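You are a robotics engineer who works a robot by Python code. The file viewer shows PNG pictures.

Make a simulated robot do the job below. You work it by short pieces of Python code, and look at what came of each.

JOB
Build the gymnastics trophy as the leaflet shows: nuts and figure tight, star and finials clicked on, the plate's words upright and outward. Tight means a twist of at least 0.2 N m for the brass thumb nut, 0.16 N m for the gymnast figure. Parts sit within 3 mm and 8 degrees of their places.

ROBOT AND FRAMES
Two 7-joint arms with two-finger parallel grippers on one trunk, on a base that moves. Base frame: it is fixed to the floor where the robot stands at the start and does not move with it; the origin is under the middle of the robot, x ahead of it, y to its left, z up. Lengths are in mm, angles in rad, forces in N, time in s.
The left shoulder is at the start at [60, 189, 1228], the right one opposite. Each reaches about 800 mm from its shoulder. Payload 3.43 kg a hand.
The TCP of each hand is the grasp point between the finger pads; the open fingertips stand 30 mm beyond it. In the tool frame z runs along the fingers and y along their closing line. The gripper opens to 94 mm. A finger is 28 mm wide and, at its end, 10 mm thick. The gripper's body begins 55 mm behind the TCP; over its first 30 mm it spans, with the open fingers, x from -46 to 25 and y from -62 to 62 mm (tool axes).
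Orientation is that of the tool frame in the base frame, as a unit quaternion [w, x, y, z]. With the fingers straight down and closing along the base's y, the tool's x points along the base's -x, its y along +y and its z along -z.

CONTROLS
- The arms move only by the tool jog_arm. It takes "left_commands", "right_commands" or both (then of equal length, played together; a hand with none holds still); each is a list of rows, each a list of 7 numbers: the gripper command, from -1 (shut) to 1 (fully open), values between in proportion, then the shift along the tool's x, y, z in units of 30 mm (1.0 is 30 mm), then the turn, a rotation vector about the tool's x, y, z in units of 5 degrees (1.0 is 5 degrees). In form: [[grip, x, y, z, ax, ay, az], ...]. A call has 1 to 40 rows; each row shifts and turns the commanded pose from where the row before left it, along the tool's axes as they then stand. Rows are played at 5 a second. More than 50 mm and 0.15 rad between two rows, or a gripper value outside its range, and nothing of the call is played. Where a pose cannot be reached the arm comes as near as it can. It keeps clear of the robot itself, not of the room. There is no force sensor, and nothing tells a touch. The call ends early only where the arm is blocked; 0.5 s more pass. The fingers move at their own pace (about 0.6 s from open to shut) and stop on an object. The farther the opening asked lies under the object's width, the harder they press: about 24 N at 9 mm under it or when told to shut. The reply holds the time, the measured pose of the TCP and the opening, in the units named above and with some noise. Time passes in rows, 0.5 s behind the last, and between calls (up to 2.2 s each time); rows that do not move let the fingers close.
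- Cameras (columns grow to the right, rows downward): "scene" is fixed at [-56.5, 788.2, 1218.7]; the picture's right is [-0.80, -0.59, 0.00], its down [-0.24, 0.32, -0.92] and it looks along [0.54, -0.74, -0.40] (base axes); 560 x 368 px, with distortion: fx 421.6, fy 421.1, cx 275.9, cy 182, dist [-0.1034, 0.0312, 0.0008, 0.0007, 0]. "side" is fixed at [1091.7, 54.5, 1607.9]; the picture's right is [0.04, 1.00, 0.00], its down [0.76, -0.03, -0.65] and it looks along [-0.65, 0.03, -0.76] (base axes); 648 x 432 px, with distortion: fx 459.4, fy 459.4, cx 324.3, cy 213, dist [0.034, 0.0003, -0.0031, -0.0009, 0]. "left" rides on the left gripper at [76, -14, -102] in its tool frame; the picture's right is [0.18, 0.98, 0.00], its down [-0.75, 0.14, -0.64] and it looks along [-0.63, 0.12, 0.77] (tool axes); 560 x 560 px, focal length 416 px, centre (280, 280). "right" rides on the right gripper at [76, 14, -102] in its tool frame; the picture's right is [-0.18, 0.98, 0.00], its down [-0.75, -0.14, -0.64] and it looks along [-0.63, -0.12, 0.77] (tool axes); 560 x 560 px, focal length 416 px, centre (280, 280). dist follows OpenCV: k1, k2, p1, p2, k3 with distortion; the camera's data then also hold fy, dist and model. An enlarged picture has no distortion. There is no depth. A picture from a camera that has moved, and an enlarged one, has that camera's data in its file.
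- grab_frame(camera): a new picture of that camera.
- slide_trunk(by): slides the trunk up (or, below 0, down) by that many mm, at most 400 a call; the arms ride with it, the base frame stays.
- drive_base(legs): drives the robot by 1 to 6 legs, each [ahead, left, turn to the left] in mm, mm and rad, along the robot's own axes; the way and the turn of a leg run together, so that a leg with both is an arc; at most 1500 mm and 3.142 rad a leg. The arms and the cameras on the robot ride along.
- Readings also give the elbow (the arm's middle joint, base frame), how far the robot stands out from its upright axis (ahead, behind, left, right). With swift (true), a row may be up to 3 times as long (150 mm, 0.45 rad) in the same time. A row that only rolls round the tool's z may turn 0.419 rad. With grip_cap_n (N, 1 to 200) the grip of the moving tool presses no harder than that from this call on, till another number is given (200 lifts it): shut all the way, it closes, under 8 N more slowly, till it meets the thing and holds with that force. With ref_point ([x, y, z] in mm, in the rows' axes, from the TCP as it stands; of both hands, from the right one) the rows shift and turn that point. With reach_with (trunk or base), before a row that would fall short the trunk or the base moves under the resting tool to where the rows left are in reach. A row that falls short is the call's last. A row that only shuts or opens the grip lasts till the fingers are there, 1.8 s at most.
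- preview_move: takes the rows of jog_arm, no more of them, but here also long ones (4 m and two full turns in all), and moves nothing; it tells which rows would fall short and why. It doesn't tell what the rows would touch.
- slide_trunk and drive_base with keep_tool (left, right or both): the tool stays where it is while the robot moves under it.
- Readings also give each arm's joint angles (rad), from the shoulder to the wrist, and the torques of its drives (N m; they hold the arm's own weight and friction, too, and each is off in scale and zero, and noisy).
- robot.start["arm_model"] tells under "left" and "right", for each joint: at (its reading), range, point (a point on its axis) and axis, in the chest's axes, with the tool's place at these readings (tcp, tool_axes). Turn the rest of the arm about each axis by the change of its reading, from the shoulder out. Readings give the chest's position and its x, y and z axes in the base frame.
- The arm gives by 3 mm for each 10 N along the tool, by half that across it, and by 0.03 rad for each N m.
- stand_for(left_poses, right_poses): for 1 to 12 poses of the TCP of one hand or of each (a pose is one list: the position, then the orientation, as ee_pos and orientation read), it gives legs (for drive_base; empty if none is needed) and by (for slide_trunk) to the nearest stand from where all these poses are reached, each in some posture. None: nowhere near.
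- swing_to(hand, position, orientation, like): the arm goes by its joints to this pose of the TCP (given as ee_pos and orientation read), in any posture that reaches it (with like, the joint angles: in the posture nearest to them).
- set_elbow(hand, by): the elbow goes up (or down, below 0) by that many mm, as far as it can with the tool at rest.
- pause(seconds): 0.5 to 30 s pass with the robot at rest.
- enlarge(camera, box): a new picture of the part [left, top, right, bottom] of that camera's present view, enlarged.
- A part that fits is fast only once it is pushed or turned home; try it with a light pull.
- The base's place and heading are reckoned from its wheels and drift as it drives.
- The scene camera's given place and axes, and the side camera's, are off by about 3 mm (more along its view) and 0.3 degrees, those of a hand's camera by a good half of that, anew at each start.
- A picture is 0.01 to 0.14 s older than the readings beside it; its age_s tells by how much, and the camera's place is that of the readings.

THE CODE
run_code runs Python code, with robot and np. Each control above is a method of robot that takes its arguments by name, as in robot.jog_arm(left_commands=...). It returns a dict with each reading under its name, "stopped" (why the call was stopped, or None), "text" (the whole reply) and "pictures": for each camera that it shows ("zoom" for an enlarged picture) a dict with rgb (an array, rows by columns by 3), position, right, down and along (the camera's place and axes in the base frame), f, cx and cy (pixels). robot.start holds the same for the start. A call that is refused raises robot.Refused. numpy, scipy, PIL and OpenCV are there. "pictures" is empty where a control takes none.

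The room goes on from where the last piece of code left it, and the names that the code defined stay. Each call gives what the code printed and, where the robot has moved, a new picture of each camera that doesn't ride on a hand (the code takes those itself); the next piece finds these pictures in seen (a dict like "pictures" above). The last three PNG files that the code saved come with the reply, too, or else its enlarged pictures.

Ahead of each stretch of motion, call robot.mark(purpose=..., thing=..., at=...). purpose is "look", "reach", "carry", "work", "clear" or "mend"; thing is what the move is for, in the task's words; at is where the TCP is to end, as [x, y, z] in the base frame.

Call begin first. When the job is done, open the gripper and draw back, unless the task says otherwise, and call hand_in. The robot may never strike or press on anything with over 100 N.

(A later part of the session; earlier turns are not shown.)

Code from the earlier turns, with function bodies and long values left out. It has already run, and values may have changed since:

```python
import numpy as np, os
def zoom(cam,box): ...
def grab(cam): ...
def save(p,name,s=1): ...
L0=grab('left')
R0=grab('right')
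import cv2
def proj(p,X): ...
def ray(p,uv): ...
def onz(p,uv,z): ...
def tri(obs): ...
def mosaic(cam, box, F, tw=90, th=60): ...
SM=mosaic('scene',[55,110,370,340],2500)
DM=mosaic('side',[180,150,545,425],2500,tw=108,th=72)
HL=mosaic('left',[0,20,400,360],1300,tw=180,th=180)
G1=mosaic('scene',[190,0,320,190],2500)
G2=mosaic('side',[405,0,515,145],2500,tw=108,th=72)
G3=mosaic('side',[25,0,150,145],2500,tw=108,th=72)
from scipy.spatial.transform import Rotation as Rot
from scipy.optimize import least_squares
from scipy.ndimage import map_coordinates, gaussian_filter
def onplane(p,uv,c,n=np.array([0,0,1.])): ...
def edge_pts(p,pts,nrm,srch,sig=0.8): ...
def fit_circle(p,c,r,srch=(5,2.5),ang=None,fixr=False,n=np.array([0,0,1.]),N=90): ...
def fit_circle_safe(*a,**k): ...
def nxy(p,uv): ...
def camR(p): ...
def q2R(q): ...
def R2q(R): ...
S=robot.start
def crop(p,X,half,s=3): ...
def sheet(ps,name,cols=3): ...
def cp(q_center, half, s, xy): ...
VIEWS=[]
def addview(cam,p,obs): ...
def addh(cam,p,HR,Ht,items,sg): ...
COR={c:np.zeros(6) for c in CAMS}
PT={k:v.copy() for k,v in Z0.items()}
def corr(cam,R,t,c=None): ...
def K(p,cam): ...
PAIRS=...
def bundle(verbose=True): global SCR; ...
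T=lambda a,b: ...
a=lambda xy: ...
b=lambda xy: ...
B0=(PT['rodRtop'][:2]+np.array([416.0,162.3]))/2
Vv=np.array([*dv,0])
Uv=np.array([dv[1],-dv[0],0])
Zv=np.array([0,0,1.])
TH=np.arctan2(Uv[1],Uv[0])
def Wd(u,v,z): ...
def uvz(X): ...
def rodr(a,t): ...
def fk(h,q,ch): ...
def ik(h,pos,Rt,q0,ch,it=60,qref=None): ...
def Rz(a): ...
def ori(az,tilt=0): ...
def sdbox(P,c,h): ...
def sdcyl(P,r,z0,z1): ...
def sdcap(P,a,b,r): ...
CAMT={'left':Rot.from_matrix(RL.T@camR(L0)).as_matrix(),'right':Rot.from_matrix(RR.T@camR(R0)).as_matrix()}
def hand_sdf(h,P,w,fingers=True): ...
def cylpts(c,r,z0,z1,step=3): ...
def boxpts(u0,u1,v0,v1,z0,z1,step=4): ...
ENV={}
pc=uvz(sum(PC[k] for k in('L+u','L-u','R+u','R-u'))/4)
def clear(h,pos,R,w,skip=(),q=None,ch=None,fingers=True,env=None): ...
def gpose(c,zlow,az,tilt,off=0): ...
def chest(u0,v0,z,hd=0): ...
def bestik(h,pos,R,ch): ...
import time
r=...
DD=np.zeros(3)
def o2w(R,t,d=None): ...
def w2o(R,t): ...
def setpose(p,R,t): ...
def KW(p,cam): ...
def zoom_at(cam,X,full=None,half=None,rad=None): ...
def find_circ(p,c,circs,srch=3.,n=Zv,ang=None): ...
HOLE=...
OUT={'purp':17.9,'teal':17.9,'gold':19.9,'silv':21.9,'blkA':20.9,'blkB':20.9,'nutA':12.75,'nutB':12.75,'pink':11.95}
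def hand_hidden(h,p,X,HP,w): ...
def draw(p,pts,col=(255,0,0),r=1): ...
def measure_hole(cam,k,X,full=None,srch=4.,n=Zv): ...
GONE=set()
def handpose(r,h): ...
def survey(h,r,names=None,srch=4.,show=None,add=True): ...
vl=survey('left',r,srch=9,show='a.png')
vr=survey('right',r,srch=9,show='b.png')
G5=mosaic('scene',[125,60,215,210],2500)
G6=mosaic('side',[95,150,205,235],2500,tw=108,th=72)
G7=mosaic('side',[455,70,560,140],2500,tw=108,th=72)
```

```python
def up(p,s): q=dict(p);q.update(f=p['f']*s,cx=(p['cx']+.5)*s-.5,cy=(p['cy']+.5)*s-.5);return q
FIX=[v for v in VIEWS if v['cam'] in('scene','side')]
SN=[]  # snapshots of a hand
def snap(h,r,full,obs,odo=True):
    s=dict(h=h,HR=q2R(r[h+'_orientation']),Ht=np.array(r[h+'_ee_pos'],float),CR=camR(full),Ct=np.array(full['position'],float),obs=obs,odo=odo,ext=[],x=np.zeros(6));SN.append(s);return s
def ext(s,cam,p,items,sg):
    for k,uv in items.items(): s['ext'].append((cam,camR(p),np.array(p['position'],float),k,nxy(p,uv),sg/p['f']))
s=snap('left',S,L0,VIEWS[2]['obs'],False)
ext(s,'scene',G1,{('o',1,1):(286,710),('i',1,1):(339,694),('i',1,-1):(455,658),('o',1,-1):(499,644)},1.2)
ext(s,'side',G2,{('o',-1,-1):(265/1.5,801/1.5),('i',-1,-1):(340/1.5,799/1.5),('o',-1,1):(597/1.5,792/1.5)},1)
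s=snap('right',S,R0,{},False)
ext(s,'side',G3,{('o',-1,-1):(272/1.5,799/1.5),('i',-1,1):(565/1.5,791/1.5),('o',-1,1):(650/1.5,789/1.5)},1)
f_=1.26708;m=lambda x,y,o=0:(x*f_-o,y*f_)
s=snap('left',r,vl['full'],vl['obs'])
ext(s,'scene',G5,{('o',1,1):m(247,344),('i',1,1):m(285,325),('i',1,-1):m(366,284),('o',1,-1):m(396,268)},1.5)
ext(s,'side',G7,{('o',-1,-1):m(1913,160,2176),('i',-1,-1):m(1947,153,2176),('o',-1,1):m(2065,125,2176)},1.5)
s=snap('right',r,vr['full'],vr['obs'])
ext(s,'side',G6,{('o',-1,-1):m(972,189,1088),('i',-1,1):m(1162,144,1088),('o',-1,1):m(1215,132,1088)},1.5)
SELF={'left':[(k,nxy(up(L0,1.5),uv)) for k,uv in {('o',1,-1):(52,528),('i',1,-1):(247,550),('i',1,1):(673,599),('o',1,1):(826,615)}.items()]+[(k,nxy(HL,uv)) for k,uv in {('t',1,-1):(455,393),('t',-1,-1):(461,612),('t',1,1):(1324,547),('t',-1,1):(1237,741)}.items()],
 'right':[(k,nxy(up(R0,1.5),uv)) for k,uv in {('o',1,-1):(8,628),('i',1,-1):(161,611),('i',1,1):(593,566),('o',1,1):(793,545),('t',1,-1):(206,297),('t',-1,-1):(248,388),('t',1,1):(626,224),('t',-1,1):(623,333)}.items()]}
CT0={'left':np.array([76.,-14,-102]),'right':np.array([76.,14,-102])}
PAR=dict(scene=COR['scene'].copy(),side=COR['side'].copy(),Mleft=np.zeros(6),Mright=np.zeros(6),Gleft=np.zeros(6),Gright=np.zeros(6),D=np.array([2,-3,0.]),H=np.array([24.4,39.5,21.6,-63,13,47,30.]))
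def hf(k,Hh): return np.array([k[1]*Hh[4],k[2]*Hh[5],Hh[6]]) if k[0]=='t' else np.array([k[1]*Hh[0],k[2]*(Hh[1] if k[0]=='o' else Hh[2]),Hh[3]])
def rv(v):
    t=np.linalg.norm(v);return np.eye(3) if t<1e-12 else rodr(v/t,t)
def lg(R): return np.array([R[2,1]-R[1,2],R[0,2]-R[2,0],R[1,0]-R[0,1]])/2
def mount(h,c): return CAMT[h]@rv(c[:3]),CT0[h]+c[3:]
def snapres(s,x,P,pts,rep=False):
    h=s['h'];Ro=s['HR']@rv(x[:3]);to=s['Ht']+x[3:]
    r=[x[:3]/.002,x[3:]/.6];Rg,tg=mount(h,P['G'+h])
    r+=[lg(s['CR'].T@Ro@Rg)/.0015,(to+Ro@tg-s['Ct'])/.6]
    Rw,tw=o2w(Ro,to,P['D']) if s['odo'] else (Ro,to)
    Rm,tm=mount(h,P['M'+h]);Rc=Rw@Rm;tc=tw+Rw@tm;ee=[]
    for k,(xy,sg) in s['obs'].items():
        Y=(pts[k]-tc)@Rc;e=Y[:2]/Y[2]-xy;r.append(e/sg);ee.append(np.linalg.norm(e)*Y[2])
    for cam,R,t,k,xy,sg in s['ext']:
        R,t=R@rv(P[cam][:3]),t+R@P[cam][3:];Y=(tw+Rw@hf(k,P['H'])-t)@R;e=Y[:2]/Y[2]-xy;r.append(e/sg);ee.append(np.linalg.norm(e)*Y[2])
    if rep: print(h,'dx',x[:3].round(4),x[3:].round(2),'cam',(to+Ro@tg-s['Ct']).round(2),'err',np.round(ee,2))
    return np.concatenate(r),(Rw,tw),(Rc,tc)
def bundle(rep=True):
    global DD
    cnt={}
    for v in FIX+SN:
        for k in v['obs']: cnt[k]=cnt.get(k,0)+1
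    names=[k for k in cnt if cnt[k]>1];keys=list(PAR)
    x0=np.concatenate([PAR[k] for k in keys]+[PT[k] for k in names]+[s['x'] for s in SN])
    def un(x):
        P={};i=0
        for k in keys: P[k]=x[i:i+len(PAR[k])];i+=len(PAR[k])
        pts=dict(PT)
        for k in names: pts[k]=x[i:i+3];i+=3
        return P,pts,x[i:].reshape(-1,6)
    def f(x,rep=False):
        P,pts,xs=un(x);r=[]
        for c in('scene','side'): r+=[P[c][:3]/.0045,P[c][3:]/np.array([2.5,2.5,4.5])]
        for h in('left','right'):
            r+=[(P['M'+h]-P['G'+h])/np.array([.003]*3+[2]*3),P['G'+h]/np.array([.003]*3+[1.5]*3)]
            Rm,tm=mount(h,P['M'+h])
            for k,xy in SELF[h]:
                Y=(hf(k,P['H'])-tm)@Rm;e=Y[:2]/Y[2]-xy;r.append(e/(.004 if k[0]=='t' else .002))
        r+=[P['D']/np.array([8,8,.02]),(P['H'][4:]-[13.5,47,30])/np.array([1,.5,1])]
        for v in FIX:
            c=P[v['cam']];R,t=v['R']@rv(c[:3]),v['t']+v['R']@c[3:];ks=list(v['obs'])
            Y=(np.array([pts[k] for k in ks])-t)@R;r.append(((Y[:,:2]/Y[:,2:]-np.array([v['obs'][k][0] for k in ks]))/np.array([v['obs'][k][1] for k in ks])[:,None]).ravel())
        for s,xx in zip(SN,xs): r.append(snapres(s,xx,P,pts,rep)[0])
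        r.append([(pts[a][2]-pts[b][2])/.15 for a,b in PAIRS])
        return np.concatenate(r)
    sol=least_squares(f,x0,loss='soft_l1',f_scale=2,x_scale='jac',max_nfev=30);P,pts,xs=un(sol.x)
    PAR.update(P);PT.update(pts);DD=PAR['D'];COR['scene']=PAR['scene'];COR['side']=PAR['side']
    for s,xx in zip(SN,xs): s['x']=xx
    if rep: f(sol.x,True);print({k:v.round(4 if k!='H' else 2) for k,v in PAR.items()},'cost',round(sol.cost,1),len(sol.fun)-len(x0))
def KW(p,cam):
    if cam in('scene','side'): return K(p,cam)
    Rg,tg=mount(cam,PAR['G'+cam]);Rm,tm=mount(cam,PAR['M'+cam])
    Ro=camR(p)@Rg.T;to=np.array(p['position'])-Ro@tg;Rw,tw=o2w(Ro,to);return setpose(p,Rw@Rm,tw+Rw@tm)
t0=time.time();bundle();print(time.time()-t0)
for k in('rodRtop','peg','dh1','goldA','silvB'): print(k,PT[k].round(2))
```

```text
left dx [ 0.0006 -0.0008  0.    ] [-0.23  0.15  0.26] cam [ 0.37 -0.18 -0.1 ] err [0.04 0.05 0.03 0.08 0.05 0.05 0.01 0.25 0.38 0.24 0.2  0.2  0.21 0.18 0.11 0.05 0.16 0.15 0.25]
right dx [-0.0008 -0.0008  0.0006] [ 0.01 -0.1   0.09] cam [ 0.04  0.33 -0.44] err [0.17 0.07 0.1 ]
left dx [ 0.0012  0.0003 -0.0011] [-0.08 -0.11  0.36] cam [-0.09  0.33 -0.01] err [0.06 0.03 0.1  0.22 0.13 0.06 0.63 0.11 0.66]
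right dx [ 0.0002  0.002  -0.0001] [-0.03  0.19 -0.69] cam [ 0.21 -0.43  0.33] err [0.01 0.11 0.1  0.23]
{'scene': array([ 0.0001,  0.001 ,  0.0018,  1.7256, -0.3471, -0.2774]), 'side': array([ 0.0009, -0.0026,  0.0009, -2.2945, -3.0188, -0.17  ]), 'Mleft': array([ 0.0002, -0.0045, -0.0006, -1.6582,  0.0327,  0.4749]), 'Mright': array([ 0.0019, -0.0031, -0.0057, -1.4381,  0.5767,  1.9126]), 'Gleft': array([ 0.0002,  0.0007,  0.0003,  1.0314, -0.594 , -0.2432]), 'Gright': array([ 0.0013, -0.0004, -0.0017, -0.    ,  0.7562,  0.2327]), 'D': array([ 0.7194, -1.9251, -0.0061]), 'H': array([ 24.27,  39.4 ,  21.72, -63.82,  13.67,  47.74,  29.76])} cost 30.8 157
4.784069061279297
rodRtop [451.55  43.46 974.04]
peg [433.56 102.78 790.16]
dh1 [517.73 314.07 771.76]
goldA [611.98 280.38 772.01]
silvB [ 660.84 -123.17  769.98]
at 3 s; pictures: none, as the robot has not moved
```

```python
def ori3(az,tilt,roll=0):
    f=ori(az,0)[:,0];return rodr(f,np.radians(roll))@ori(az,tilt)
def toang(R,azref):
    y=R[:,1];hy=np.array([y[0],y[1],0]);hy/=np.linalg.norm(hy)
    f=np.cross(Zv,hy);az=np.degrees(np.arctan2(f[1],f[0])-TH);az=azref+(az-azref+180)%360-180
    roll=np.degrees(np.arctan2(np.cross(hy,y)@f,hy@y));R2=rodr(f,-np.radians(roll))@R
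    return az,np.degrees(np.arctan2(R2[:,2]@f,-R2[2,2])),roll
def PR(p): return np.array(p[:3],float),ori3(*p[3:6])
def mk(pos,az,tilt=0,roll=0): return np.array([*pos,az,tilt,roll],float)
def gp(c,zlow,az,tilt,off=0): return mk(gpose(c,zlow,az,tilt,off)[0],az,tilt)
def sh(p,d=(0,0,0),z=0): q=p.copy();q[:3]+=d;q[2]+=z;return q
LAST=r;CUR={};GW={'left':94,'right':94};HELD={'left':None,'right':None}
for h,s in(('left',SN[2]),('right',SN[3])):
    Rw,tw=snapres(s,s['x'],PAR,PT)[1];CUR[h]=mk(tw,*toang(Rw,180));print(h,CUR[h].round(2))
def plan(p0,w0,wps,smooth=.5):
    """wps: (pose, speed mm/s, opening or None). returns poses and openings at 5 Hz"""
    dt=.02;Ps=[p0];Ws=[w0];p=p0;w=w0
    for wp in wps:
        q,v=wp[0],wp[1]
        if len(wp)>2 and wp[2] is not None: w=wp[2]
        ang=np.linalg.norm([q[3]-p[3],q[4]-p[4],q[5]-p[5]]);om=wp[3] if len(wp)>3 else 39
        n=max(1,int(np.ceil(max(np.linalg.norm(q[:3]-p[:3])/v,ang/om)/dt)))
        for i in range(1,n+1): Ps.append(p+(q-p)*i/n);Ws.append(w)
        p=q
    k=max(3,int(smooth/dt));ker=np.hanning(k+2)[1:-1];ker/=ker.sum()
    Ps=np.array([Ps[0]]*(k-1)+Ps+[Ps[-1]]*(k-1));Ws=[Ws[0]]*(k//2)+Ws+[Ws[-1]]*k
    Ps=np.stack([np.convolve(Ps[:,j],ker,'valid') for j in range(6)],1)
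    n=int(np.ceil((len(Ps)-1)/10));ti=np.linspace(0,len(Ps)-1,n+1)[1:]
    return [(np.array([np.interp(t,np.arange(len(Ps)),Ps[:,j]) for j in range(6)]),Ws[int(t)]) for t in ti]
def torows(p0,tr):
    rows=[];t0_,R0_=PR(p0)
    for p,w in tr:
        t1,R1=PR(p);rows.append([float(np.clip(w/47-1,-1,1)),*map(float,R0_.T@(t1-t0_)/30),*map(float,Rot.from_matrix(R0_.T@R1).as_rotvec()/np.radians(5))]);t0_,R0_=t1,R1
    return rows
def chestnow():
    return o2w(Rz(LAST['robot x, y, heading'][2]),LAST['chest position'])
def check(h,tr,skip=(),wmin=0,held=None,hskip=()):
    ch=chestnow();q=np.array(LAST[h+'_joint angles']);worst={};em=0;p=CUR[h];mm=9
    for i,(p1,w) in enumerate(tr):
        for a in(.5,1):
            t,R=PR(p+(p1-p)*a)
            if a==1: q,e,m_=ik(h,t,R,q,ch,it=15);em=max(em,e);mm=min(mm,m_)
            c=clear(h,t,R,max(w,wmin),skip,q if a==1 else None,ch)
            if c[0]<worst.get(c[1],(25,))[0]: worst[c[1]]=(c[0],c[2],i)
            if held is not None:
                loc,Rl,hs=held
                for k,P in ENV.items():
                    if k in skip or k in hskip: continue
                    Y=((P-t)@R-loc)@Rl;d=(sdbox(Y,0,np.array(hs)) if len(hs)==3 else sdcyl(Y,hs[0],-hs[1],0)).min()
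                    if d<worst.get('held-'+k,(12,))[0]: worst['held-'+k]=(round(float(d),1),i)
        p=p1
    print(h,len(tr),'rows; ik err %.1f margin %.2f'%(em,mm),q.round(2),worst)
def hpose(h,r=None):
    Rw,tw=handpose(r or LAST,h);return mk(tw,*toang(Rw,CUR[h][3]))
LOG=[]
def play(tl=None,tr=None,**kw):
    global LAST
    T_={h:t for h,t in(('left',tl),('right',tr)) if t};n=max(len(t) for t in T_.values())
    for h in T_: T_[h]=T_[h]+[T_[h][-1]]*(n-len(T_[h]))
    for i in range(0,n,40):
        a={h+'_commands':torows(CUR[h],t[i:i+40]) for h,t in T_.items()}
        LAST=robot.jog_arm(**a,**kw)
        for h,t in T_.items(): CUR[h]=t[i:i+40][-1][0].copy();GW[h]=t[i:i+40][-1][1]
        if LAST['stopped']: print('STOPPED',LAST['stopped']);print(LAST['text']);break
    for h in T_:
        e=hpose(h)-CUR[h];LOG.append((h,CUR[h].copy(),e,LAST))
        print(h,'t',LAST['clock'],'uvz',uvz(CUR[h][:3]).round(1),CUR[h][3:].round(1),'meas-cmd',e.round(2),'w',LAST[h+'_width'],'q',LAST[h+'_joint angles'],'tq',LAST[h+'_joint torques'])
    return not LAST['stopped']
def P_(h,wps,**k): return plan(CUR[h],GW[h],wps,**k)
def prev(h,tr):
    print('preview',robot.preview_move(**{h+'_commands':torows(CUR[h],tr[:40])})['text'])
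def mark(pu,th,p): robot.mark(purpose=pu,thing=th,at=[round(float(x),1) for x in p[:3]])
ZS=PT['dh1'][2]-770.6;MAT=756+ZS
gPl=gp(Wd(pc[0],pc[1],0),MAT+15,90,0)
tr=P_('left',[(sh(gPl,z=90),220,34),(sh(gPl,z=35),120)])
check('left',tr);prev('left',tr)
```

```text
left [ 357.82  442.44 1011.76  180.36    0.13    0.05]
right [ 603.46 -182.07 1071.41  180.29    0.11    0.01]
left 17 rows; ik err 0.0 margin 0.22 [ 0.12  1.51 -0.03  0.93 -0.    0.73 -1.7 ] {'plate': (23.6, 'tip', 16)}
preview every row is in reach
at 3 s; pictures: scene, side
```

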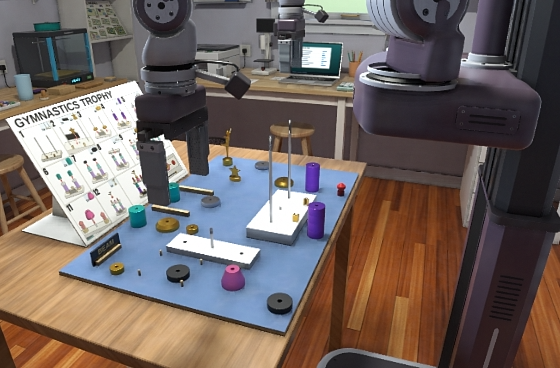

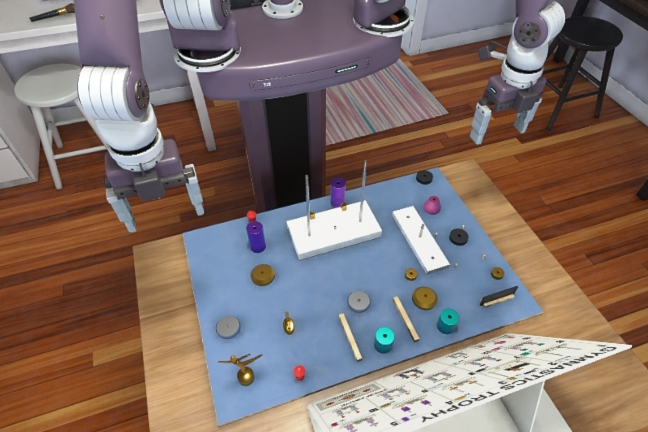

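```python
mark('reach','name plate',gPl)
play(tl=tr)
v=survey('left',LAST,srch=3,show='a.png',add=False)
save(v['full'],'l.png',1.5)
```

```text
left t 7.9 uvz [272.2 259.9 837.2] [90.  0.  0.] meas-cmd [-0.3   0.92  0.74 -0.09  0.02  0.16] w 34.1 q [0.119, 1.379, 0.258, 0.731, 0.0, 0.773, -1.698] tq [0.49, -15.64, -9.6, -4.42, 0.0, 0.14, 0.05]
  nutB d [-1.27 -0.65] r 3.42 res 0.02 sc 2.9 False
  dh1 d [-1.37 -0.8 ] r 3.98 res 0.01 sc 2.2 True
at 8 s; pictures: scene, side, a.png, l.png
```

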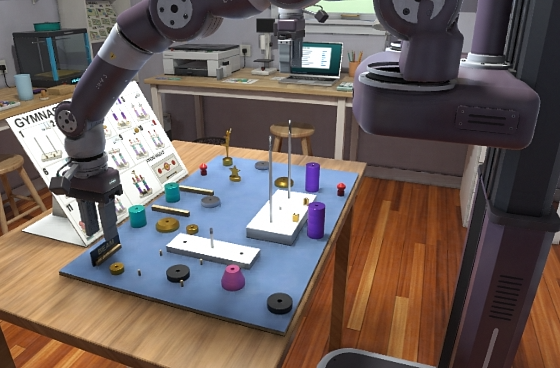

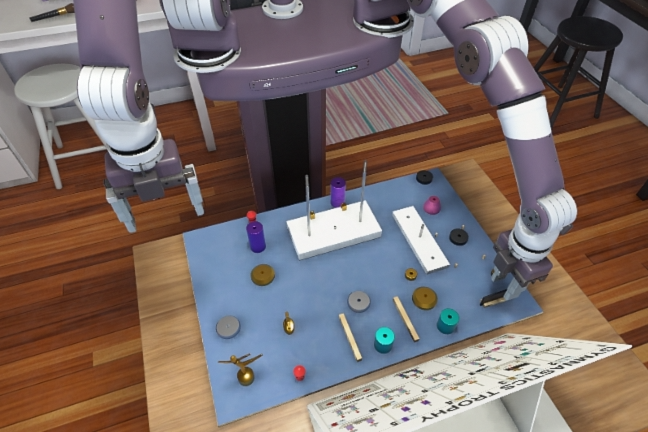

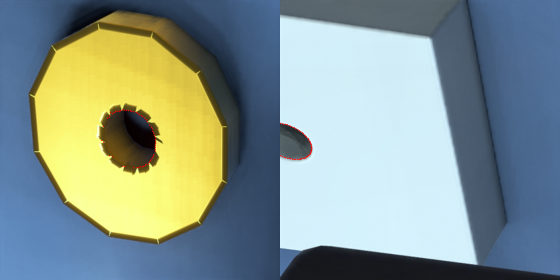

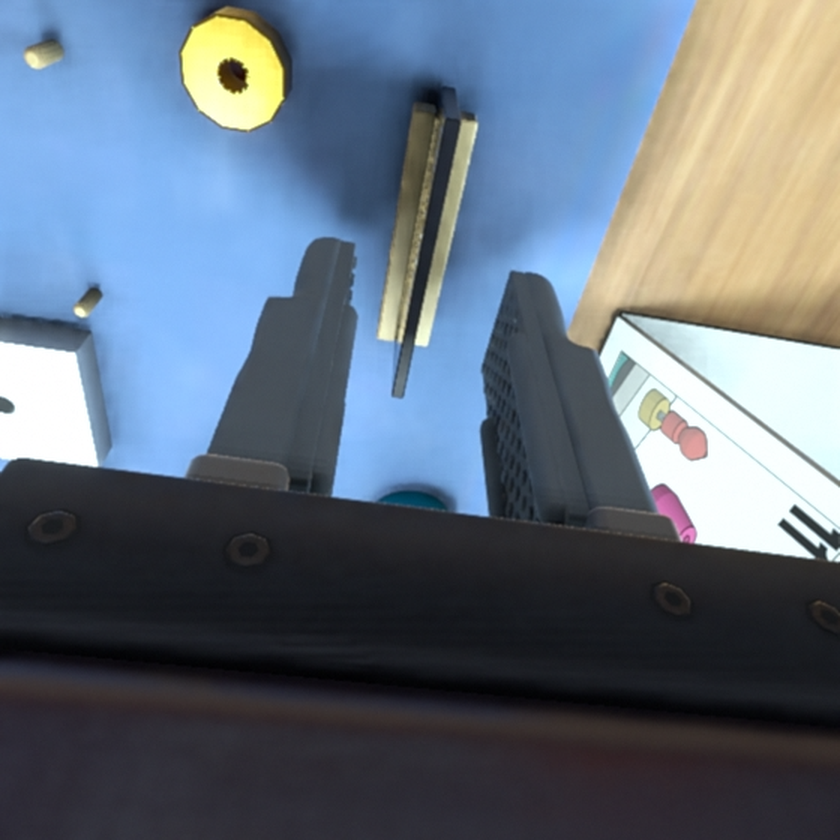

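```python
def KT(p,h):
    Rm,tm=mount(h,PAR['M'+h]);return setpose(p,Rm,tm)
za=zoom('left',[255,40,349,134]);zb=zoom('left',[222,200,316,294])
zs=zoom_at('scene',Wd(pc[0],pc[1],860),half=50);zd=zoom_at('side',Wd(pc[0],pc[1],850),half=54)
sheet([za,zb,zs,zd],'a.png',2)
```

```text
at 8 s; pictures: a.png
```

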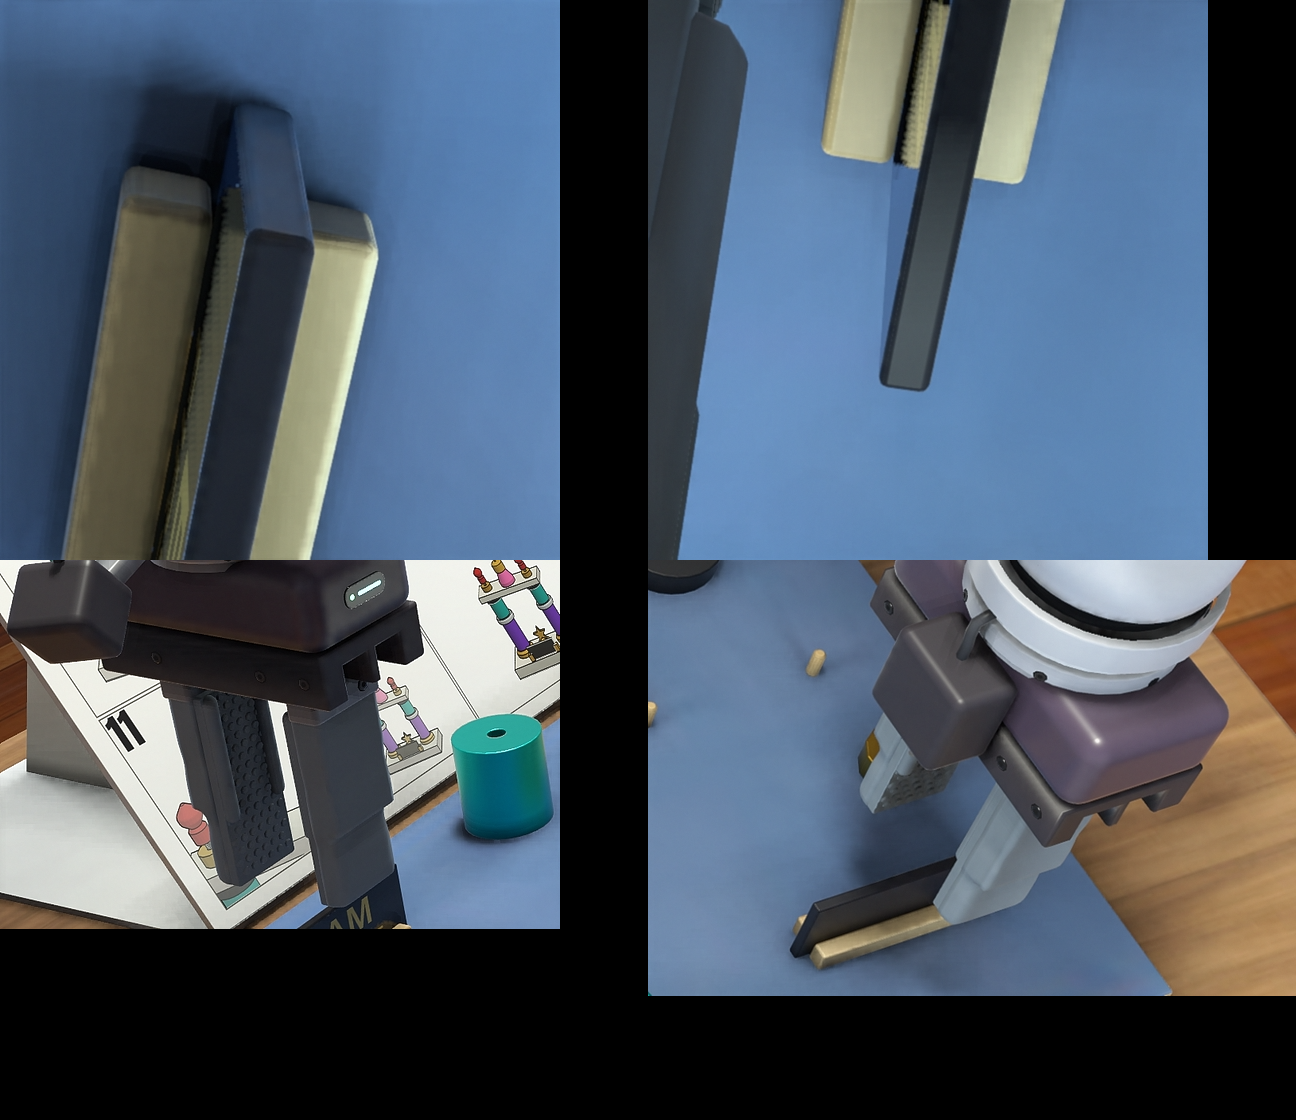

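```python
a=lambda xy:cp((345,855),120,4,xy); b=lambda xy:cp((1728,795),120,4,(xy[0]-960,xy[1]))
for nm,p,q in (('plL',(93,553),(1850,270.5)),('plR',(783,54),(1121,512))):
    FIX[0]['obs'][nm]=(nxy(SM,a(p)),.7/2500);FIX[1]['obs'][nm]=(nxy(DM,b(q)),.7/2500);PT[nm]=tri([(K(SM,'scene'),a(p)),(K(DM,'side'),b(q))])[0]
ob={'plL':(nxy(za,(280,234)),.001),'plR':(nxy(zb,(904-648,388)),.001)}
f=measure_hole('left','nutB',PT['nutB']);o=fit_circle(f['p'],f['c'],12.75,srch=(8,5));ob['nutB']=(nxy(f['z'],o['uv']),.001)
s=snap('left',LAST,v['full'],ob)
ext(s,'scene',zs,{('o',1,1):(157,98.5),('i',1,-1):(260,116.5),('o',1,-1):(303.5,124.5)},1.2) if False else None
for cam,z_ in(('scene',zs),('side',zd)):
    Rw,tw=handpose(LAST,'left')
    for k in[(n,sx,sy) for n in'oi' for sx in(1,-1) for sy in(1,-1)]: print(cam,k,proj(K(z_,cam),tw+Rw@hf(k,PAR['H'])).round(1))
```

```text
scene ('o', 1, 1) [115.3  88. ]
scene ('o', 1, -1) [304.8 121.7]
scene ('o', -1, 1) [220.8  33.5]
scene ('o', -1, -1) [403.3  63.7]
scene ('i', 1, 1) [156.7  95.4]
scene ('i', 1, -1) [261.2 114. ]
scene ('i', -1, 1) [260.8  40.1]
scene ('i', -1, -1) [361.4  56.7]
side ('o', 1, 1) [526.1 204.1]
side ('o', 1, -1) [372.5   4.4]
side ('o', -1, 1) [387.3 249.9]
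side ('o', -1, -1) [239.5  45.4]
side ('i', 1, 1) [490.1 157.3]
side ('i', 1, -1) [405.4  47.3]
side ('i', -1, 1) [352.6 202. ]
side ('i', -1, -1) [271.2  89.2]
at 8 s; pictures: 164_zoom.png
```

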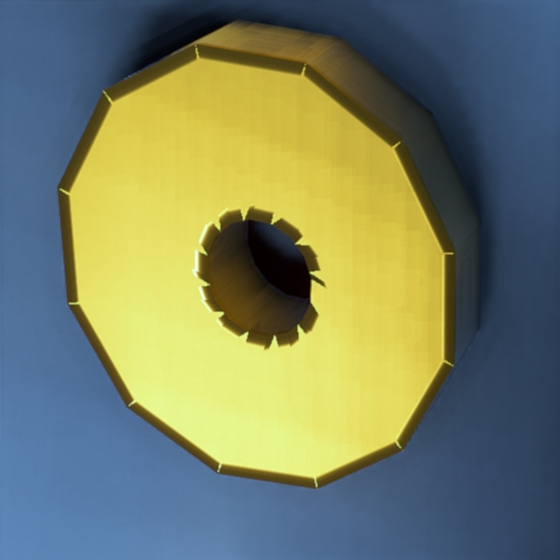

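```python
ext(s,'scene',zs,{('i',1,1):(157,98.5),('i',1,-1):(260,116.5),('o',1,-1):(303.5,124.5)},1.2)
ext(s,'side',zd,{('o',-1,1):(387.5,251),('i',-1,1):(354,203),('o',-1,-1):(241.5,47.5)},1.2)
bundle()
def spose(s):
    Rw,tw=snapres(s,s['x'],PAR,PT)[1];return mk(tw,*toang(Rw,CUR[s['h']][3]))
e=spose(s);print((e-CUR['left']).round(2));t,R=PR(e)
for k in('plL','plR'): print(k,uvz(PT[k]).round(2),(R.T@(PT[k]-t)).round(2))
```

```text
left dx [ 0.0006 -0.001  -0.0001] [-0.31  0.13  0.48] cam [ 0.5  -0.36  0.  ] err [0.03 0.04 0.02 0.09 0.03 0.05 0.01 0.25 0.38 0.25 0.21 0.2  0.26 0.15 0.08 0.06 0.15 0.05 0.27]
right dx [-0.0008 -0.0009  0.0006] [-0.03  0.06  0.05] cam [ 0.05  0.38 -0.51] err [0.14 0.04 0.09]
left dx [ 0.0013  0.0001 -0.0013] [-0.33 -0.32  0.59] cam [-0.09  0.04  0.1 ] err [0.06 0.03 0.09 0.24 0.12 0.11 0.56 0.11 0.74]
right dx [ 0.0001  0.002  -0.0002] [-0.12  0.25 -0.62] cam [ 0.21 -0.47  0.38] err [0.01 0.15 0.11 0.2 ]
left dx [-0.0005  0.0002  0.001 ] [-0.1   0.24 -0.41] cam [ 0.46  0.21 -0.19] err [0.04 0.07 0.04 0.42 0.09 0.13 0.18 0.23 0.31]
{'scene': array([ 0.0002,  0.0008,  0.002 ,  1.8153, -0.4396, -0.1138]), 'side': array([ 0.0011, -0.0021,  0.0008, -2.6118, -2.9195,  0.2129]), 'Mleft': array([ 0.0001, -0.0046, -0.0004, -1.781 ,  0.0723,  0.6236]), 'Mright': array([ 0.0021, -0.0027, -0.0058, -1.5719,  0.5212,  2.0484]), 'Gleft': array([ 0.0006,  0.0004,  0.0004,  0.7933, -0.7504, -0.1353]), 'Gright': array([ 0.0014, -0.0004, -0.0017, -0.0565,  0.6553,  0.251 ]), 'D': array([ 0.8749, -1.7954, -0.0062]), 'H': array([ 24.21,  39.34,  21.68, -63.72,  13.64,  47.67,  29.72])} cost 37.1 183
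[-0.2   1.26  0.33 -0.15  0.03  0.13]
plL [272.07 299.52 790.03] [38.31 -0.34 47.49]
plR [272.06 220.06 790.15] [-41.15  -0.14  47.32]
at 8 s; pictures: none, as the robot has not moved
```

```python
CUR['left'][:3]=e[:3]
pcw=(PT['plL']+PT['plR'])/2
gPl=gp(pcw,MAT+15,90,0)
tr=P_('left',[(gPl,70)],smooth=.4);tr+=[(gPl,0)]
play(tl=tr)
slot=Wd(-48.5,0,783.1)
hv=gp(slot,783.1+16+7+15,90,0)
tr=P_('left',[(sh(gPl,z=25),70),(sh(gPl,z=90),200),(mk(Wd(70,120,1050),90),230),(mk(Wd(-50,10,1045),90),230),(sh(hv,z=110),200),(sh(hv,z=25),160),(hv,70)],smooth=.7)
check('left',tr,skip=('plate','holder'),wmin=4,held=(np.array([0,0,28.5]),np.eye(3),(40,2,16.5)))
```

```text
left t 9.9 uvz [272.1 259.8 802.2] [90.  0.  0.] meas-cmd [-0.38 -0.7   1.34 -0.09  0.02  0.16] w 3.0 q [0.115, 1.515, 0.211, 0.635, 0.0, 0.78, -1.693] tq [0.92, -16.23, -8.95, -3.81, -0.05, 0.08, 0.02]
left 24 rows; ik err 0.0 margin 0.21 [-0.78  0.56  1.02  1.55  0.12  0.01 -0.91] {'purpA': (24.0, 'tip', 21), 'held-slots': (8.1, 23)}
at 10 s; pictures: scene, side
```

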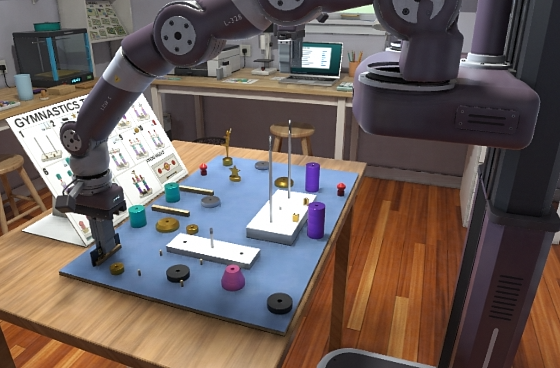

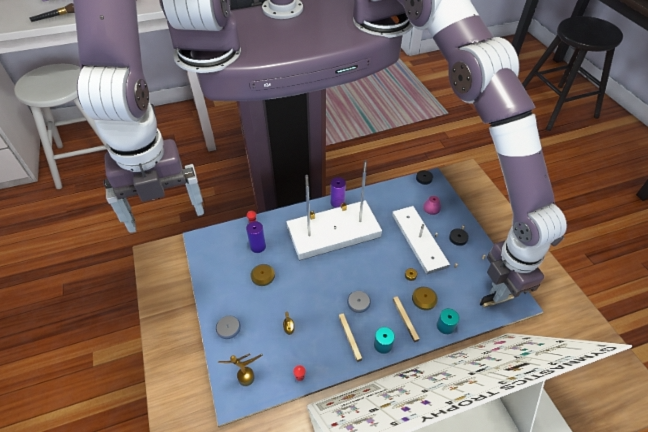

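```python
pA=zoom('left',[245,60,339,154]);pS=zoom_at('scene',pcw-[0,0,10],half=47)
mark('carry','name plate',sh(hv,z=-23))
play(tl=tr)
pB=zoom('left',[245,60,339,154]);full=grab('left');save(full,'l.png',1.5)
zs=zoom_at('scene',slot+[0,0,25]);zd=zoom_at('side',slot+[0,0,25])
sheet([pA,pB,pS,zs,zd],'a.png',3)
```

```text
left t 15.6 uvz [-48.5   0.  851.1] [90.  0.  0.] meas-cmd [-0.8  -1.89  0.2  -0.25  0.12  0.23] w 3.0 q [-0.778, 0.487, 1.119, 1.484, 0.016, 0.054, -0.817] tq [0.57, -9.23, -6.48, -0.88, 0.01, 0.03, 0.03]
at 16 s; pictures: scene, side, l.png, a.png
```

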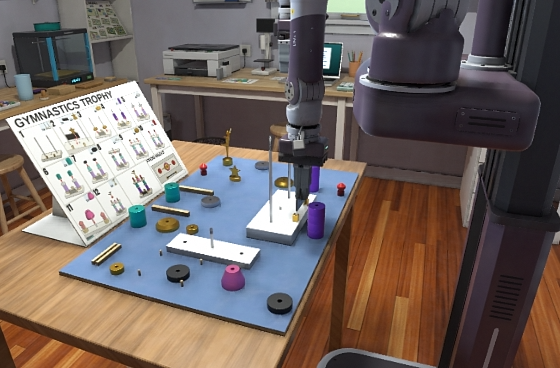

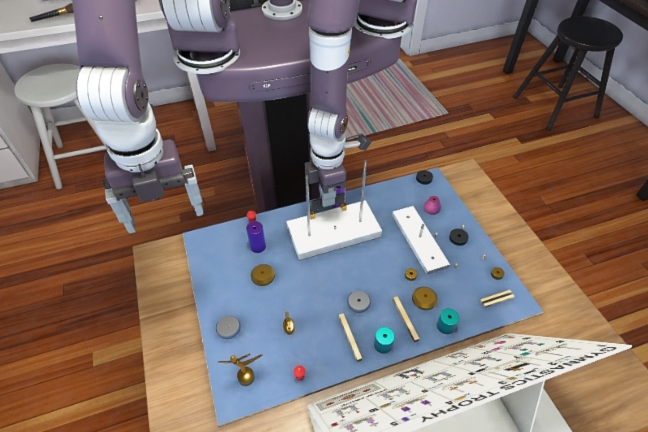

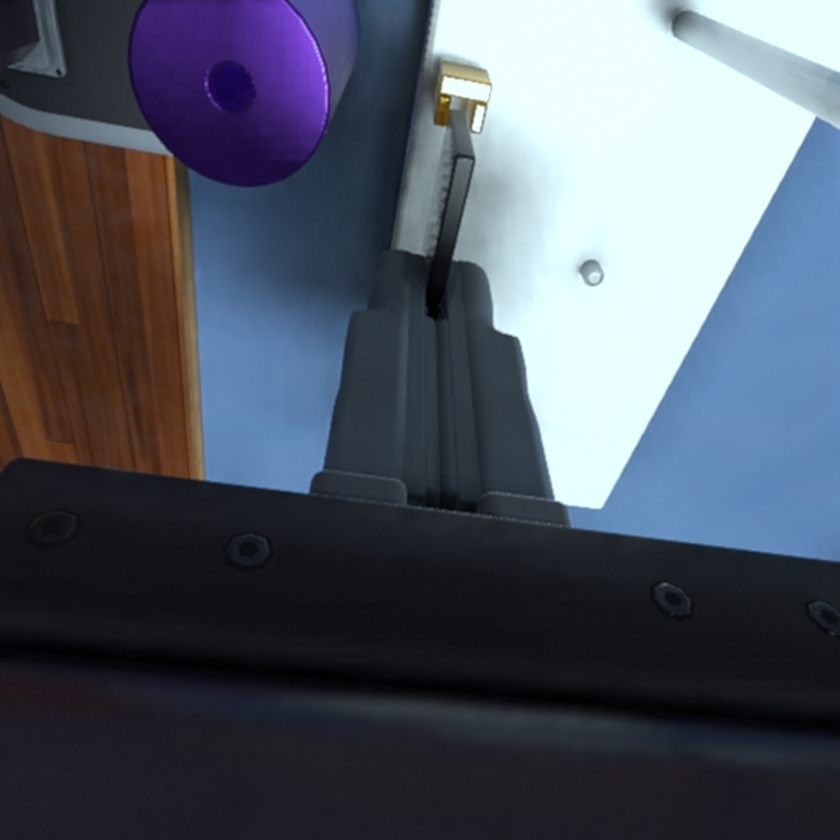

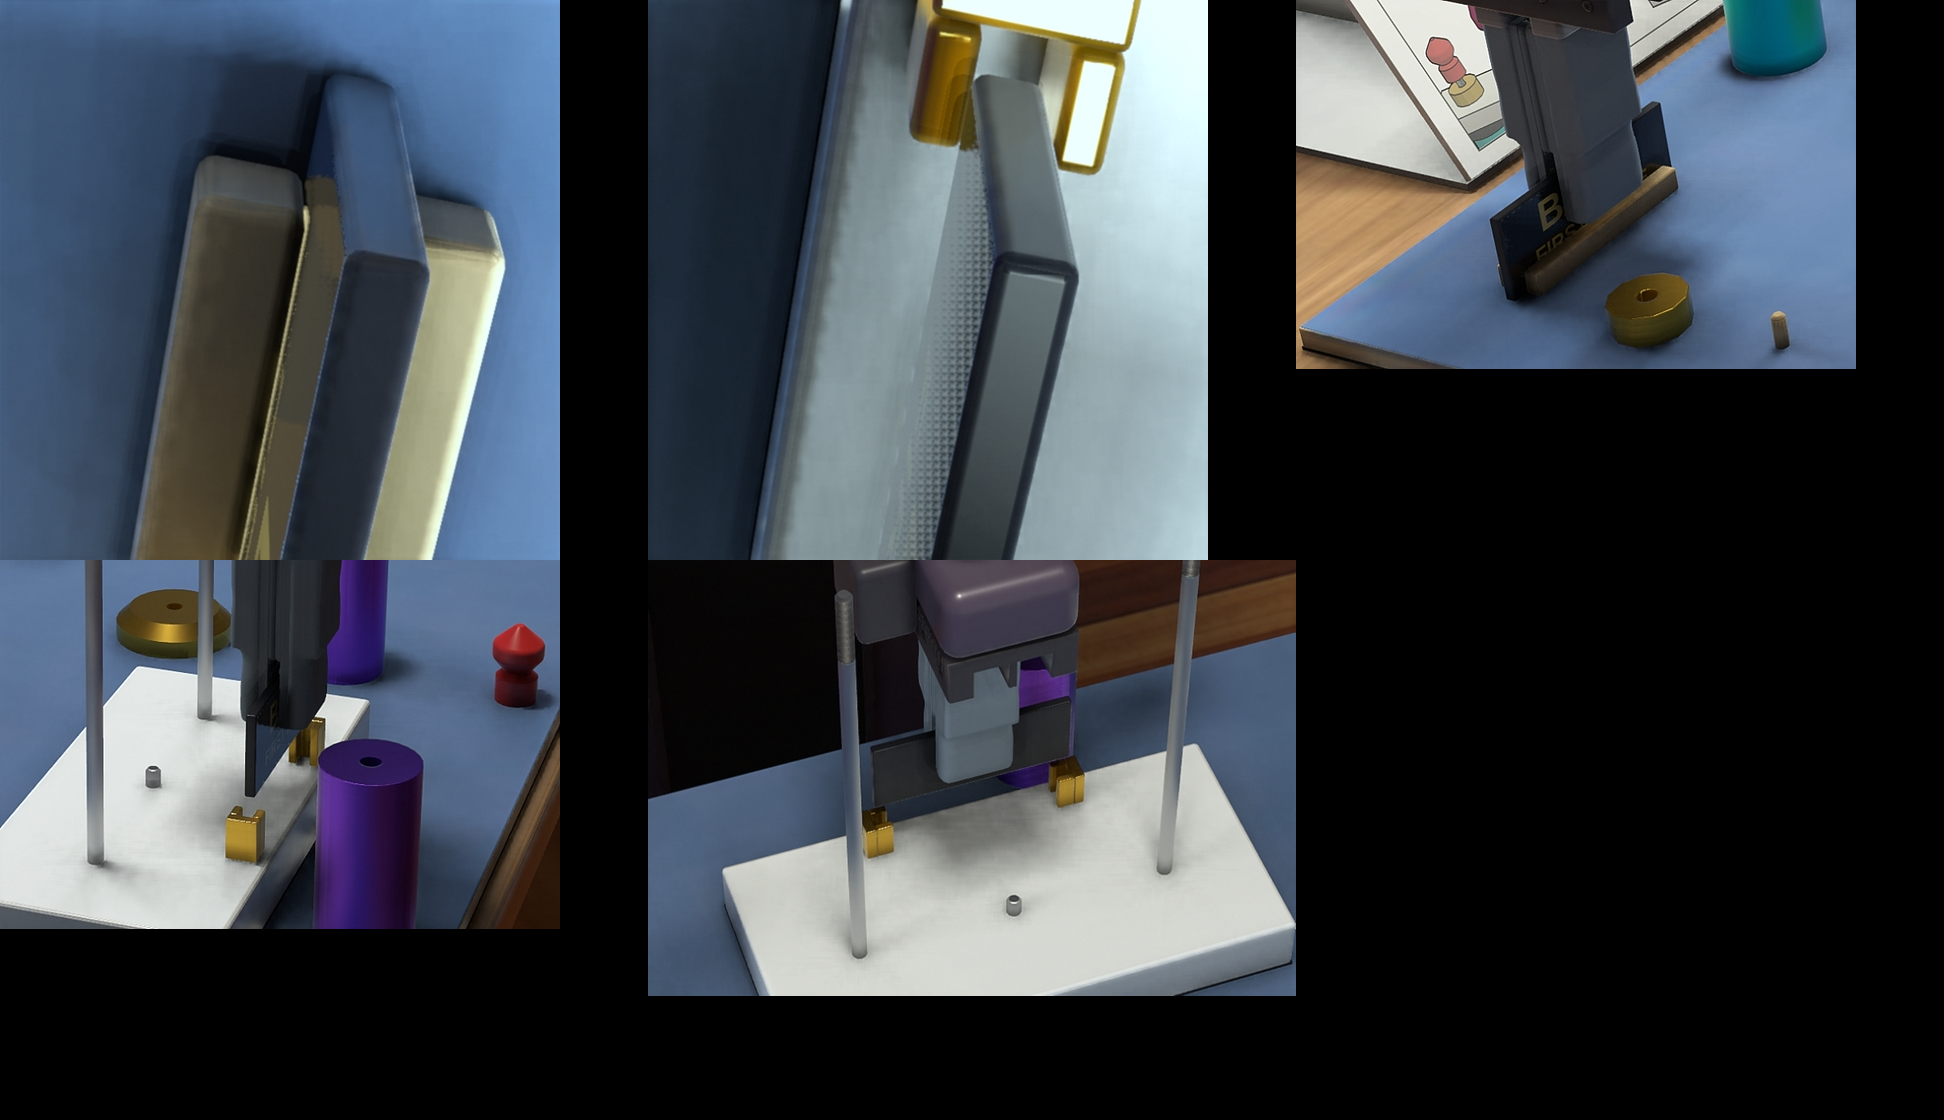

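```python
v=survey('left',LAST,names=['purpA'],srch=3,add=False)
def meas_tip(cam,X,r0,r1,dz,full=None,srch=3.):
    z=zoom_at(cam,X,full);p=KW(z,cam);c,s_=find_circ(p,X,[(r0,0),(r1,dz)],srch);sc=p['f']/((c-p['position'])@p['along'])
    f=fit_circle_safe(p,c,r0,srch=(max(1.5,.35*sc),max(1.5,.25*sc)));f.update(z=z,p=p,score=s_);print('  tip d',(f['c']-X)[:2].round(2),'r %.2f res %.2f'%(f['r'],f['res']));return f
f=meas_tip('left',PT['peg'],1.9,3,-1.5)
ob=dict(v['obs']);ob['peg']=(nxy(f['z'],f['uv']),.0008)
s=snap('left',LAST,v['full'],ob)
sheet([draw(f['p'],f['E'])],'a.png')
bundle(False);e=spose(s);print((e-CUR['left']).round(2))
Rc,tc=snapres(s,s['x'],PAR,PT)[2];pb=setpose(pB,Rc,tc);t,R=PR(e)
BT=PT['peg'][2]-7.0
ptop=onz(pb,(1037-648,263),t[2]-12.1);pbot=onz(pb,(1006-648,79),t[2]-12.1-33)
print('top',uvz(ptop),R.T@(ptop-t),'bot',uvz(pbot),R.T@(pbot-t))
for nm,uv in(('inner-u',(981,26)),('inner+u',(1073,45)),('tip-u',(957,146)),('tip+u',(1057,168))): print(nm,uvz(onz(pb,(uv[0]-648,uv[1]),BT+16)))
for nm,a_,b_ in(('L top',(246.5,716-560),(1070-648,700-560)),('L bot',(246,795-560),(1068-648,759-560))):
    X,er=tri([(K(zs,'scene'),a_),(K(zd,'side'),b_)]);print(nm,uvz(X),er)
print('R bot',uvz(onz(K(zd,'side'),(875-648,806-560),pbot[2])),'R top',uvz(onz(K(zd,'side'),(871-648,748-560),ptop[2])))
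sm=K(SM,'scene');dm=K(DM,'side')
print('slotR',uvz(T(cp((1552,560),50,5,(171,186)),cp((716,355),50,5,(325,215)))[0]),uvz(T(cp((1552,560),50,5,(312,205)),cp((716,355),50,5,(286,136)))[0]),uvz(PT['peg']),uvz(PT['rodRtop']))
```

```text
purpA d [0.1  0.34] r 3.76 res 0.02 sc 2.6 True
  tip d [0.5  0.37] r 1.95 res 0.02
[-0.69 -1.38  0.16 -0.16  0.11  0.25]
top [-49.64617417  40.18676561 839.15686866] [41.28971495 -0.1504105  12.17963881] bot [-49.64518305  39.79265153 806.15686866] [40.83258639 -0.00528288 45.17850694]
inner-u [-51.02843136  40.72708751 799.55281735]
inner+u [-45.71464127  40.71152501 799.55281735]
tip-u [-51.06373674  34.30221609 799.55281735]
tip+u [-45.10007091  34.18254294 799.55281735]
L top [-48.27295771  39.85778569 837.95903872] [0.34, 0.34]
L bot [-47.58096731  39.10812528 806.16124309] [0.62, 0.62]
R bot [-48.82582774 -39.23052787 806.15686866] R top [-49.38982961 -39.83106364 839.15686866]
slotR [-43.02728162 -33.78487309 799.77155535] [-53.56354593 -34.2132437  799.33141593] [ -0.22917408  -0.05600039 790.55281735] [ -0.1058084  -62.06163002 974.28055319]
at 16 s; pictures: a.png
```

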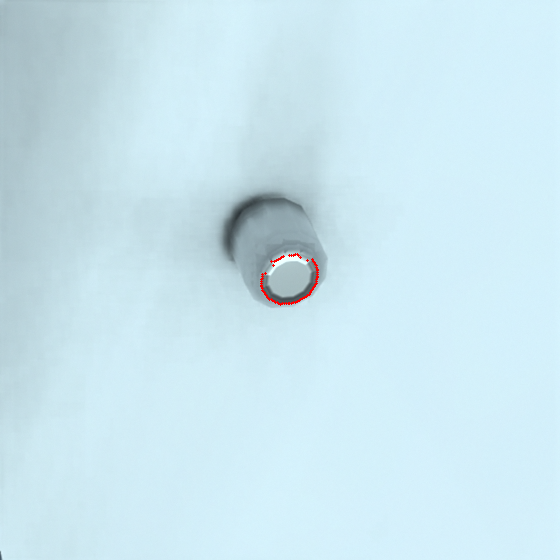

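```python
CUR['left'][:3]=e[:3];CUR['left'][3:]+=.6*(e-CUR['left'])[3:]
g=mk(e[:3]+1.3*Uv+0.0*Vv,90);g[2]=BT+45.5
tr=P_('left',[(sh(g,z=20),15),(g,30)],smooth=.3)
play(tl=tr)
pB=zoom('left',[245,60,339,154]);zs=zoom_at('scene',slot+[0,0,25]);zd=zoom_at('side',slot+[0,0,25])
sheet([pB,zs,zd],'a.png',3)
```

```text
left t 17.2 uvz [-48.3  -1.1 829.1] [90.  0.  0.] meas-cmd [ 1.08  1.22  0.25 -0.09  0.    0.  ] w 3.0 q [-0.773, 0.564, 1.14, 1.408, -0.045, 0.03, -0.759] tq [0.91, -9.04, -6.36, -1.12, 0.03, -0.12, 0.02]
at 17 s; pictures: scene, side, a.png
```

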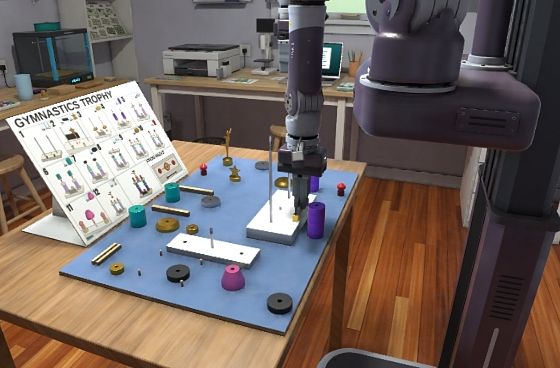

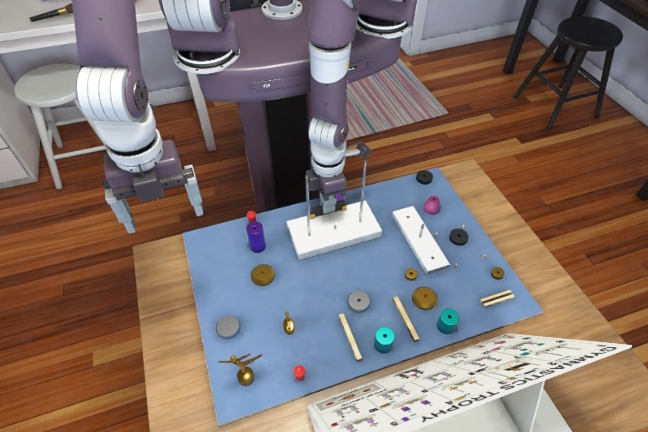

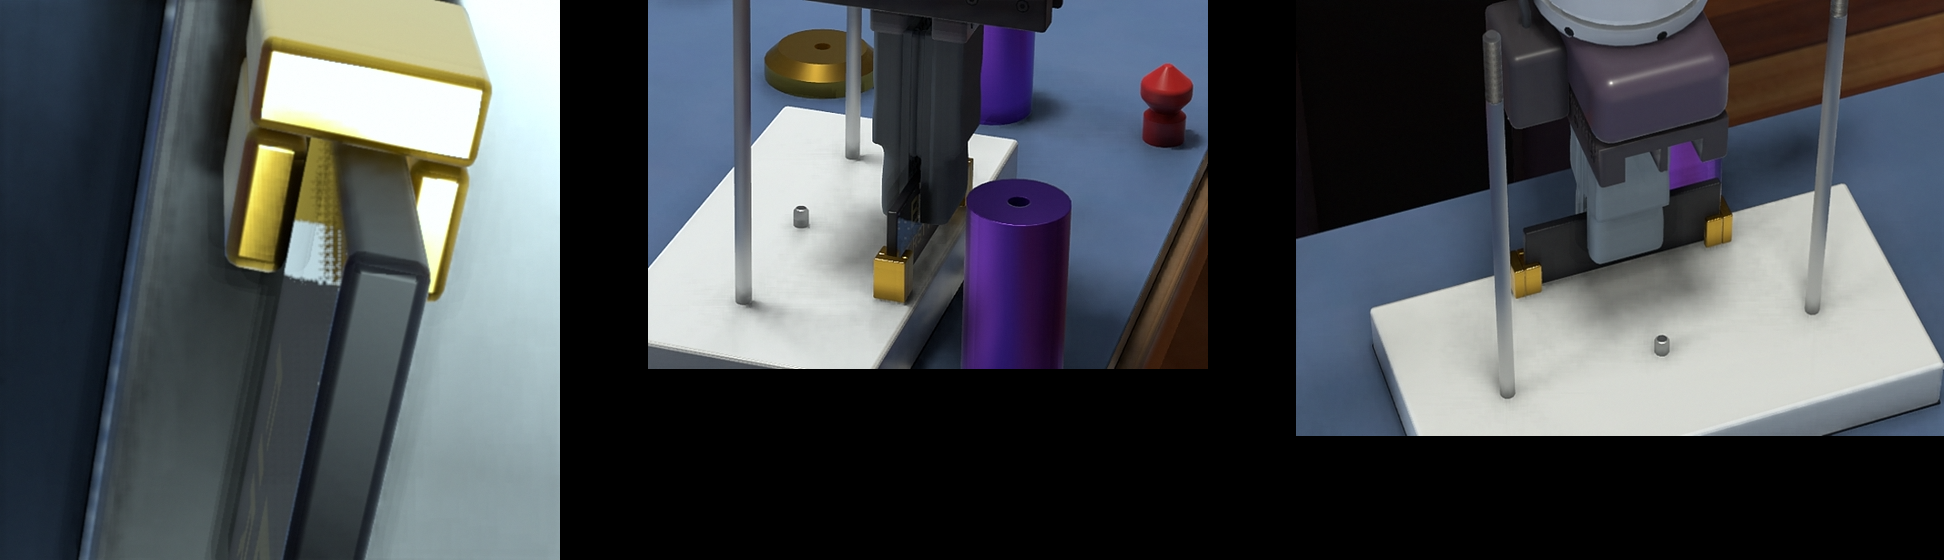

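```python
ZS=BT-782;MAT=756+ZS
for k in ENV: ENV[k]=ENV[k]+[0,0,ZS]
ROD={'L':Wd(-0.1,61.95,PT['rodRtop'][2]),'R':PT['rodRtop'].copy()}
ENV['plate']=boxpts(-50.3,-46.5,-40,40,BT,BT+33)
sm=K(SM,'scene');dm=K(DM,'side')
for nm,p,q in (('stT',(253,53),(235,110)),('st+',(126,131),(273,345)),('st-',(386,178),(213,8))):
    PT[nm]=T(cp((1131,395),65,4,p),cp((588,945),65,4,q))[0];print(nm,uvz(PT[nm]))
stc=(PT['st+']+PT['st-']+PT['stT'])/3;d=uvz(PT['st+'])-uvz(PT['st-']);saz=90+np.degrees(np.arctan2(d[1],d[0]));print(saz,MAT)
gS=gp(stc,MAT+2,saz,30,0.5)
gG=gp(PT['goldA'],MAT+1.5,315,45)
c0_=CUR['left']
tl=[(c0_.copy(),24)]+plan(c0_,24,[(sh(c0_,z=40),100),(mk(Wd(-48,0,1030),90),230),(mk(Wd(60,90,1060),190,5),200,41),(mk(Wd(190,135,960),300,40),200,41),(sh(gG,z=70),150,72),(sh(gG,z=40),100)],smooth=.6)
trr=P_('right',[(sh(gS,z=110),200,54),(sh(gS,z=55),110)],smooth=.6)
check('left',tl,skip=('plate',));check('right',trr);print(len(tl),len(trr))
pl=gp(PT['peg'],BT+2,180,30,0.5);print(clear('right',*PR(pl),34,skip=('base',)),clear('right',*PR(pl),48,skip=('base',)))
```

```text
stT [ 189.44315578 -167.40696576  803.77400602]
st+ [ 206.52561094 -169.35545292  791.3831189 ]
st- [ 172.46729548 -165.37480854  791.44197143]
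83.33366819881802 757.5528173522395
left 43 rows; ik err 0.0 margin 0.22 [0.09 0.93 1.04 0.91 2.   0.64 0.35] {'purpA': (14.4, 'fing', 0), 'tealA': (17.9, 'tip', 42)}
right 19 rows; ik err 0.0 margin 0.19 [0.21 1.29 0.07 1.45 0.99 0.64 0.58] {'star': (13.3, 'tip', 18)}
43 19
(9.8, 'rodR', 'rail') (9.8, 'rodR', 'rail')
at 17 s; pictures: none, as the robot has not moved
```

```python
top=mk(Wd(-48,5,1020),90)
mark('clear','name plate',top)
play(tl=[(c0_.copy(),24)]+plan(c0_,24,[(sh(c0_,z=35),100),(top,230)],smooth=.5))
tl=P_('left',[(mk(Wd(20,70,1050),140,3),200,None,41),(mk(Wd(110,130,1030),215,15),200,None,41),(mk(Wd(195,135,930),300,40),200,None,41),(sh(gG,z=70),150,72),(sh(gG,z=40),100)],smooth=.6)
trr=P_('right',[(sh(gS,z=110),120,54,24),(sh(gS,z=55),90)],smooth=.6)
check('left',tl);print(len(trr))
mark('reach','star',gS)
play(tl=tl,tr=trr)
save(grab('right'),'r.png',1.5);save(grab('left'),'l.png',1.5)
```

```text
left t 19.6 uvz [ -48.    5. 1020.] [90.  0.  0.] meas-cmd [-0.08 -0.61 -0.2  -0.09  0.16 -0.02] w 24.0 q [-0.761, -0.01, 0.873, 1.888, -0.003, 0.389, -0.813] tq [0.73, -6.56, -7.72, -2.83, 0.03, 0.12, 0.02]
left 34 rows; ik err 0.0 margin 0.18 [0.09 0.95 0.99 0.95 2.03 0.65 0.31] {'tealA': (17.9, 'tip', 33)}
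28
left t 27.4 uvz [213.6 126.6 830.2] [315.  45.   0.] meas-cmd [ 1.01  1.09  0.73 -0.01  0.08  0.06] w 71.8 q [0.089, 0.909, 1.072, 0.895, 2.004, 0.644, 0.339] tq [0.06, -12.44, -7.1, -2.76, 0.3, 0.78, 0.03]
right t 27.4 uvz [ 189.2 -169.7  847.5] [83.3 30.   0. ] meas-cmd [ 1.46  0.62 -0.83  0.3   0.16  0.14] w 54.1 q [0.213, 1.152, 0.361, 1.262, 0.953, 0.66, 0.621] tq [-0.29, -15.95, -8.84, -2.46, 0.27, 0.51, -0.02]
at 27 s; pictures: scene, side, r.png, l.png
```

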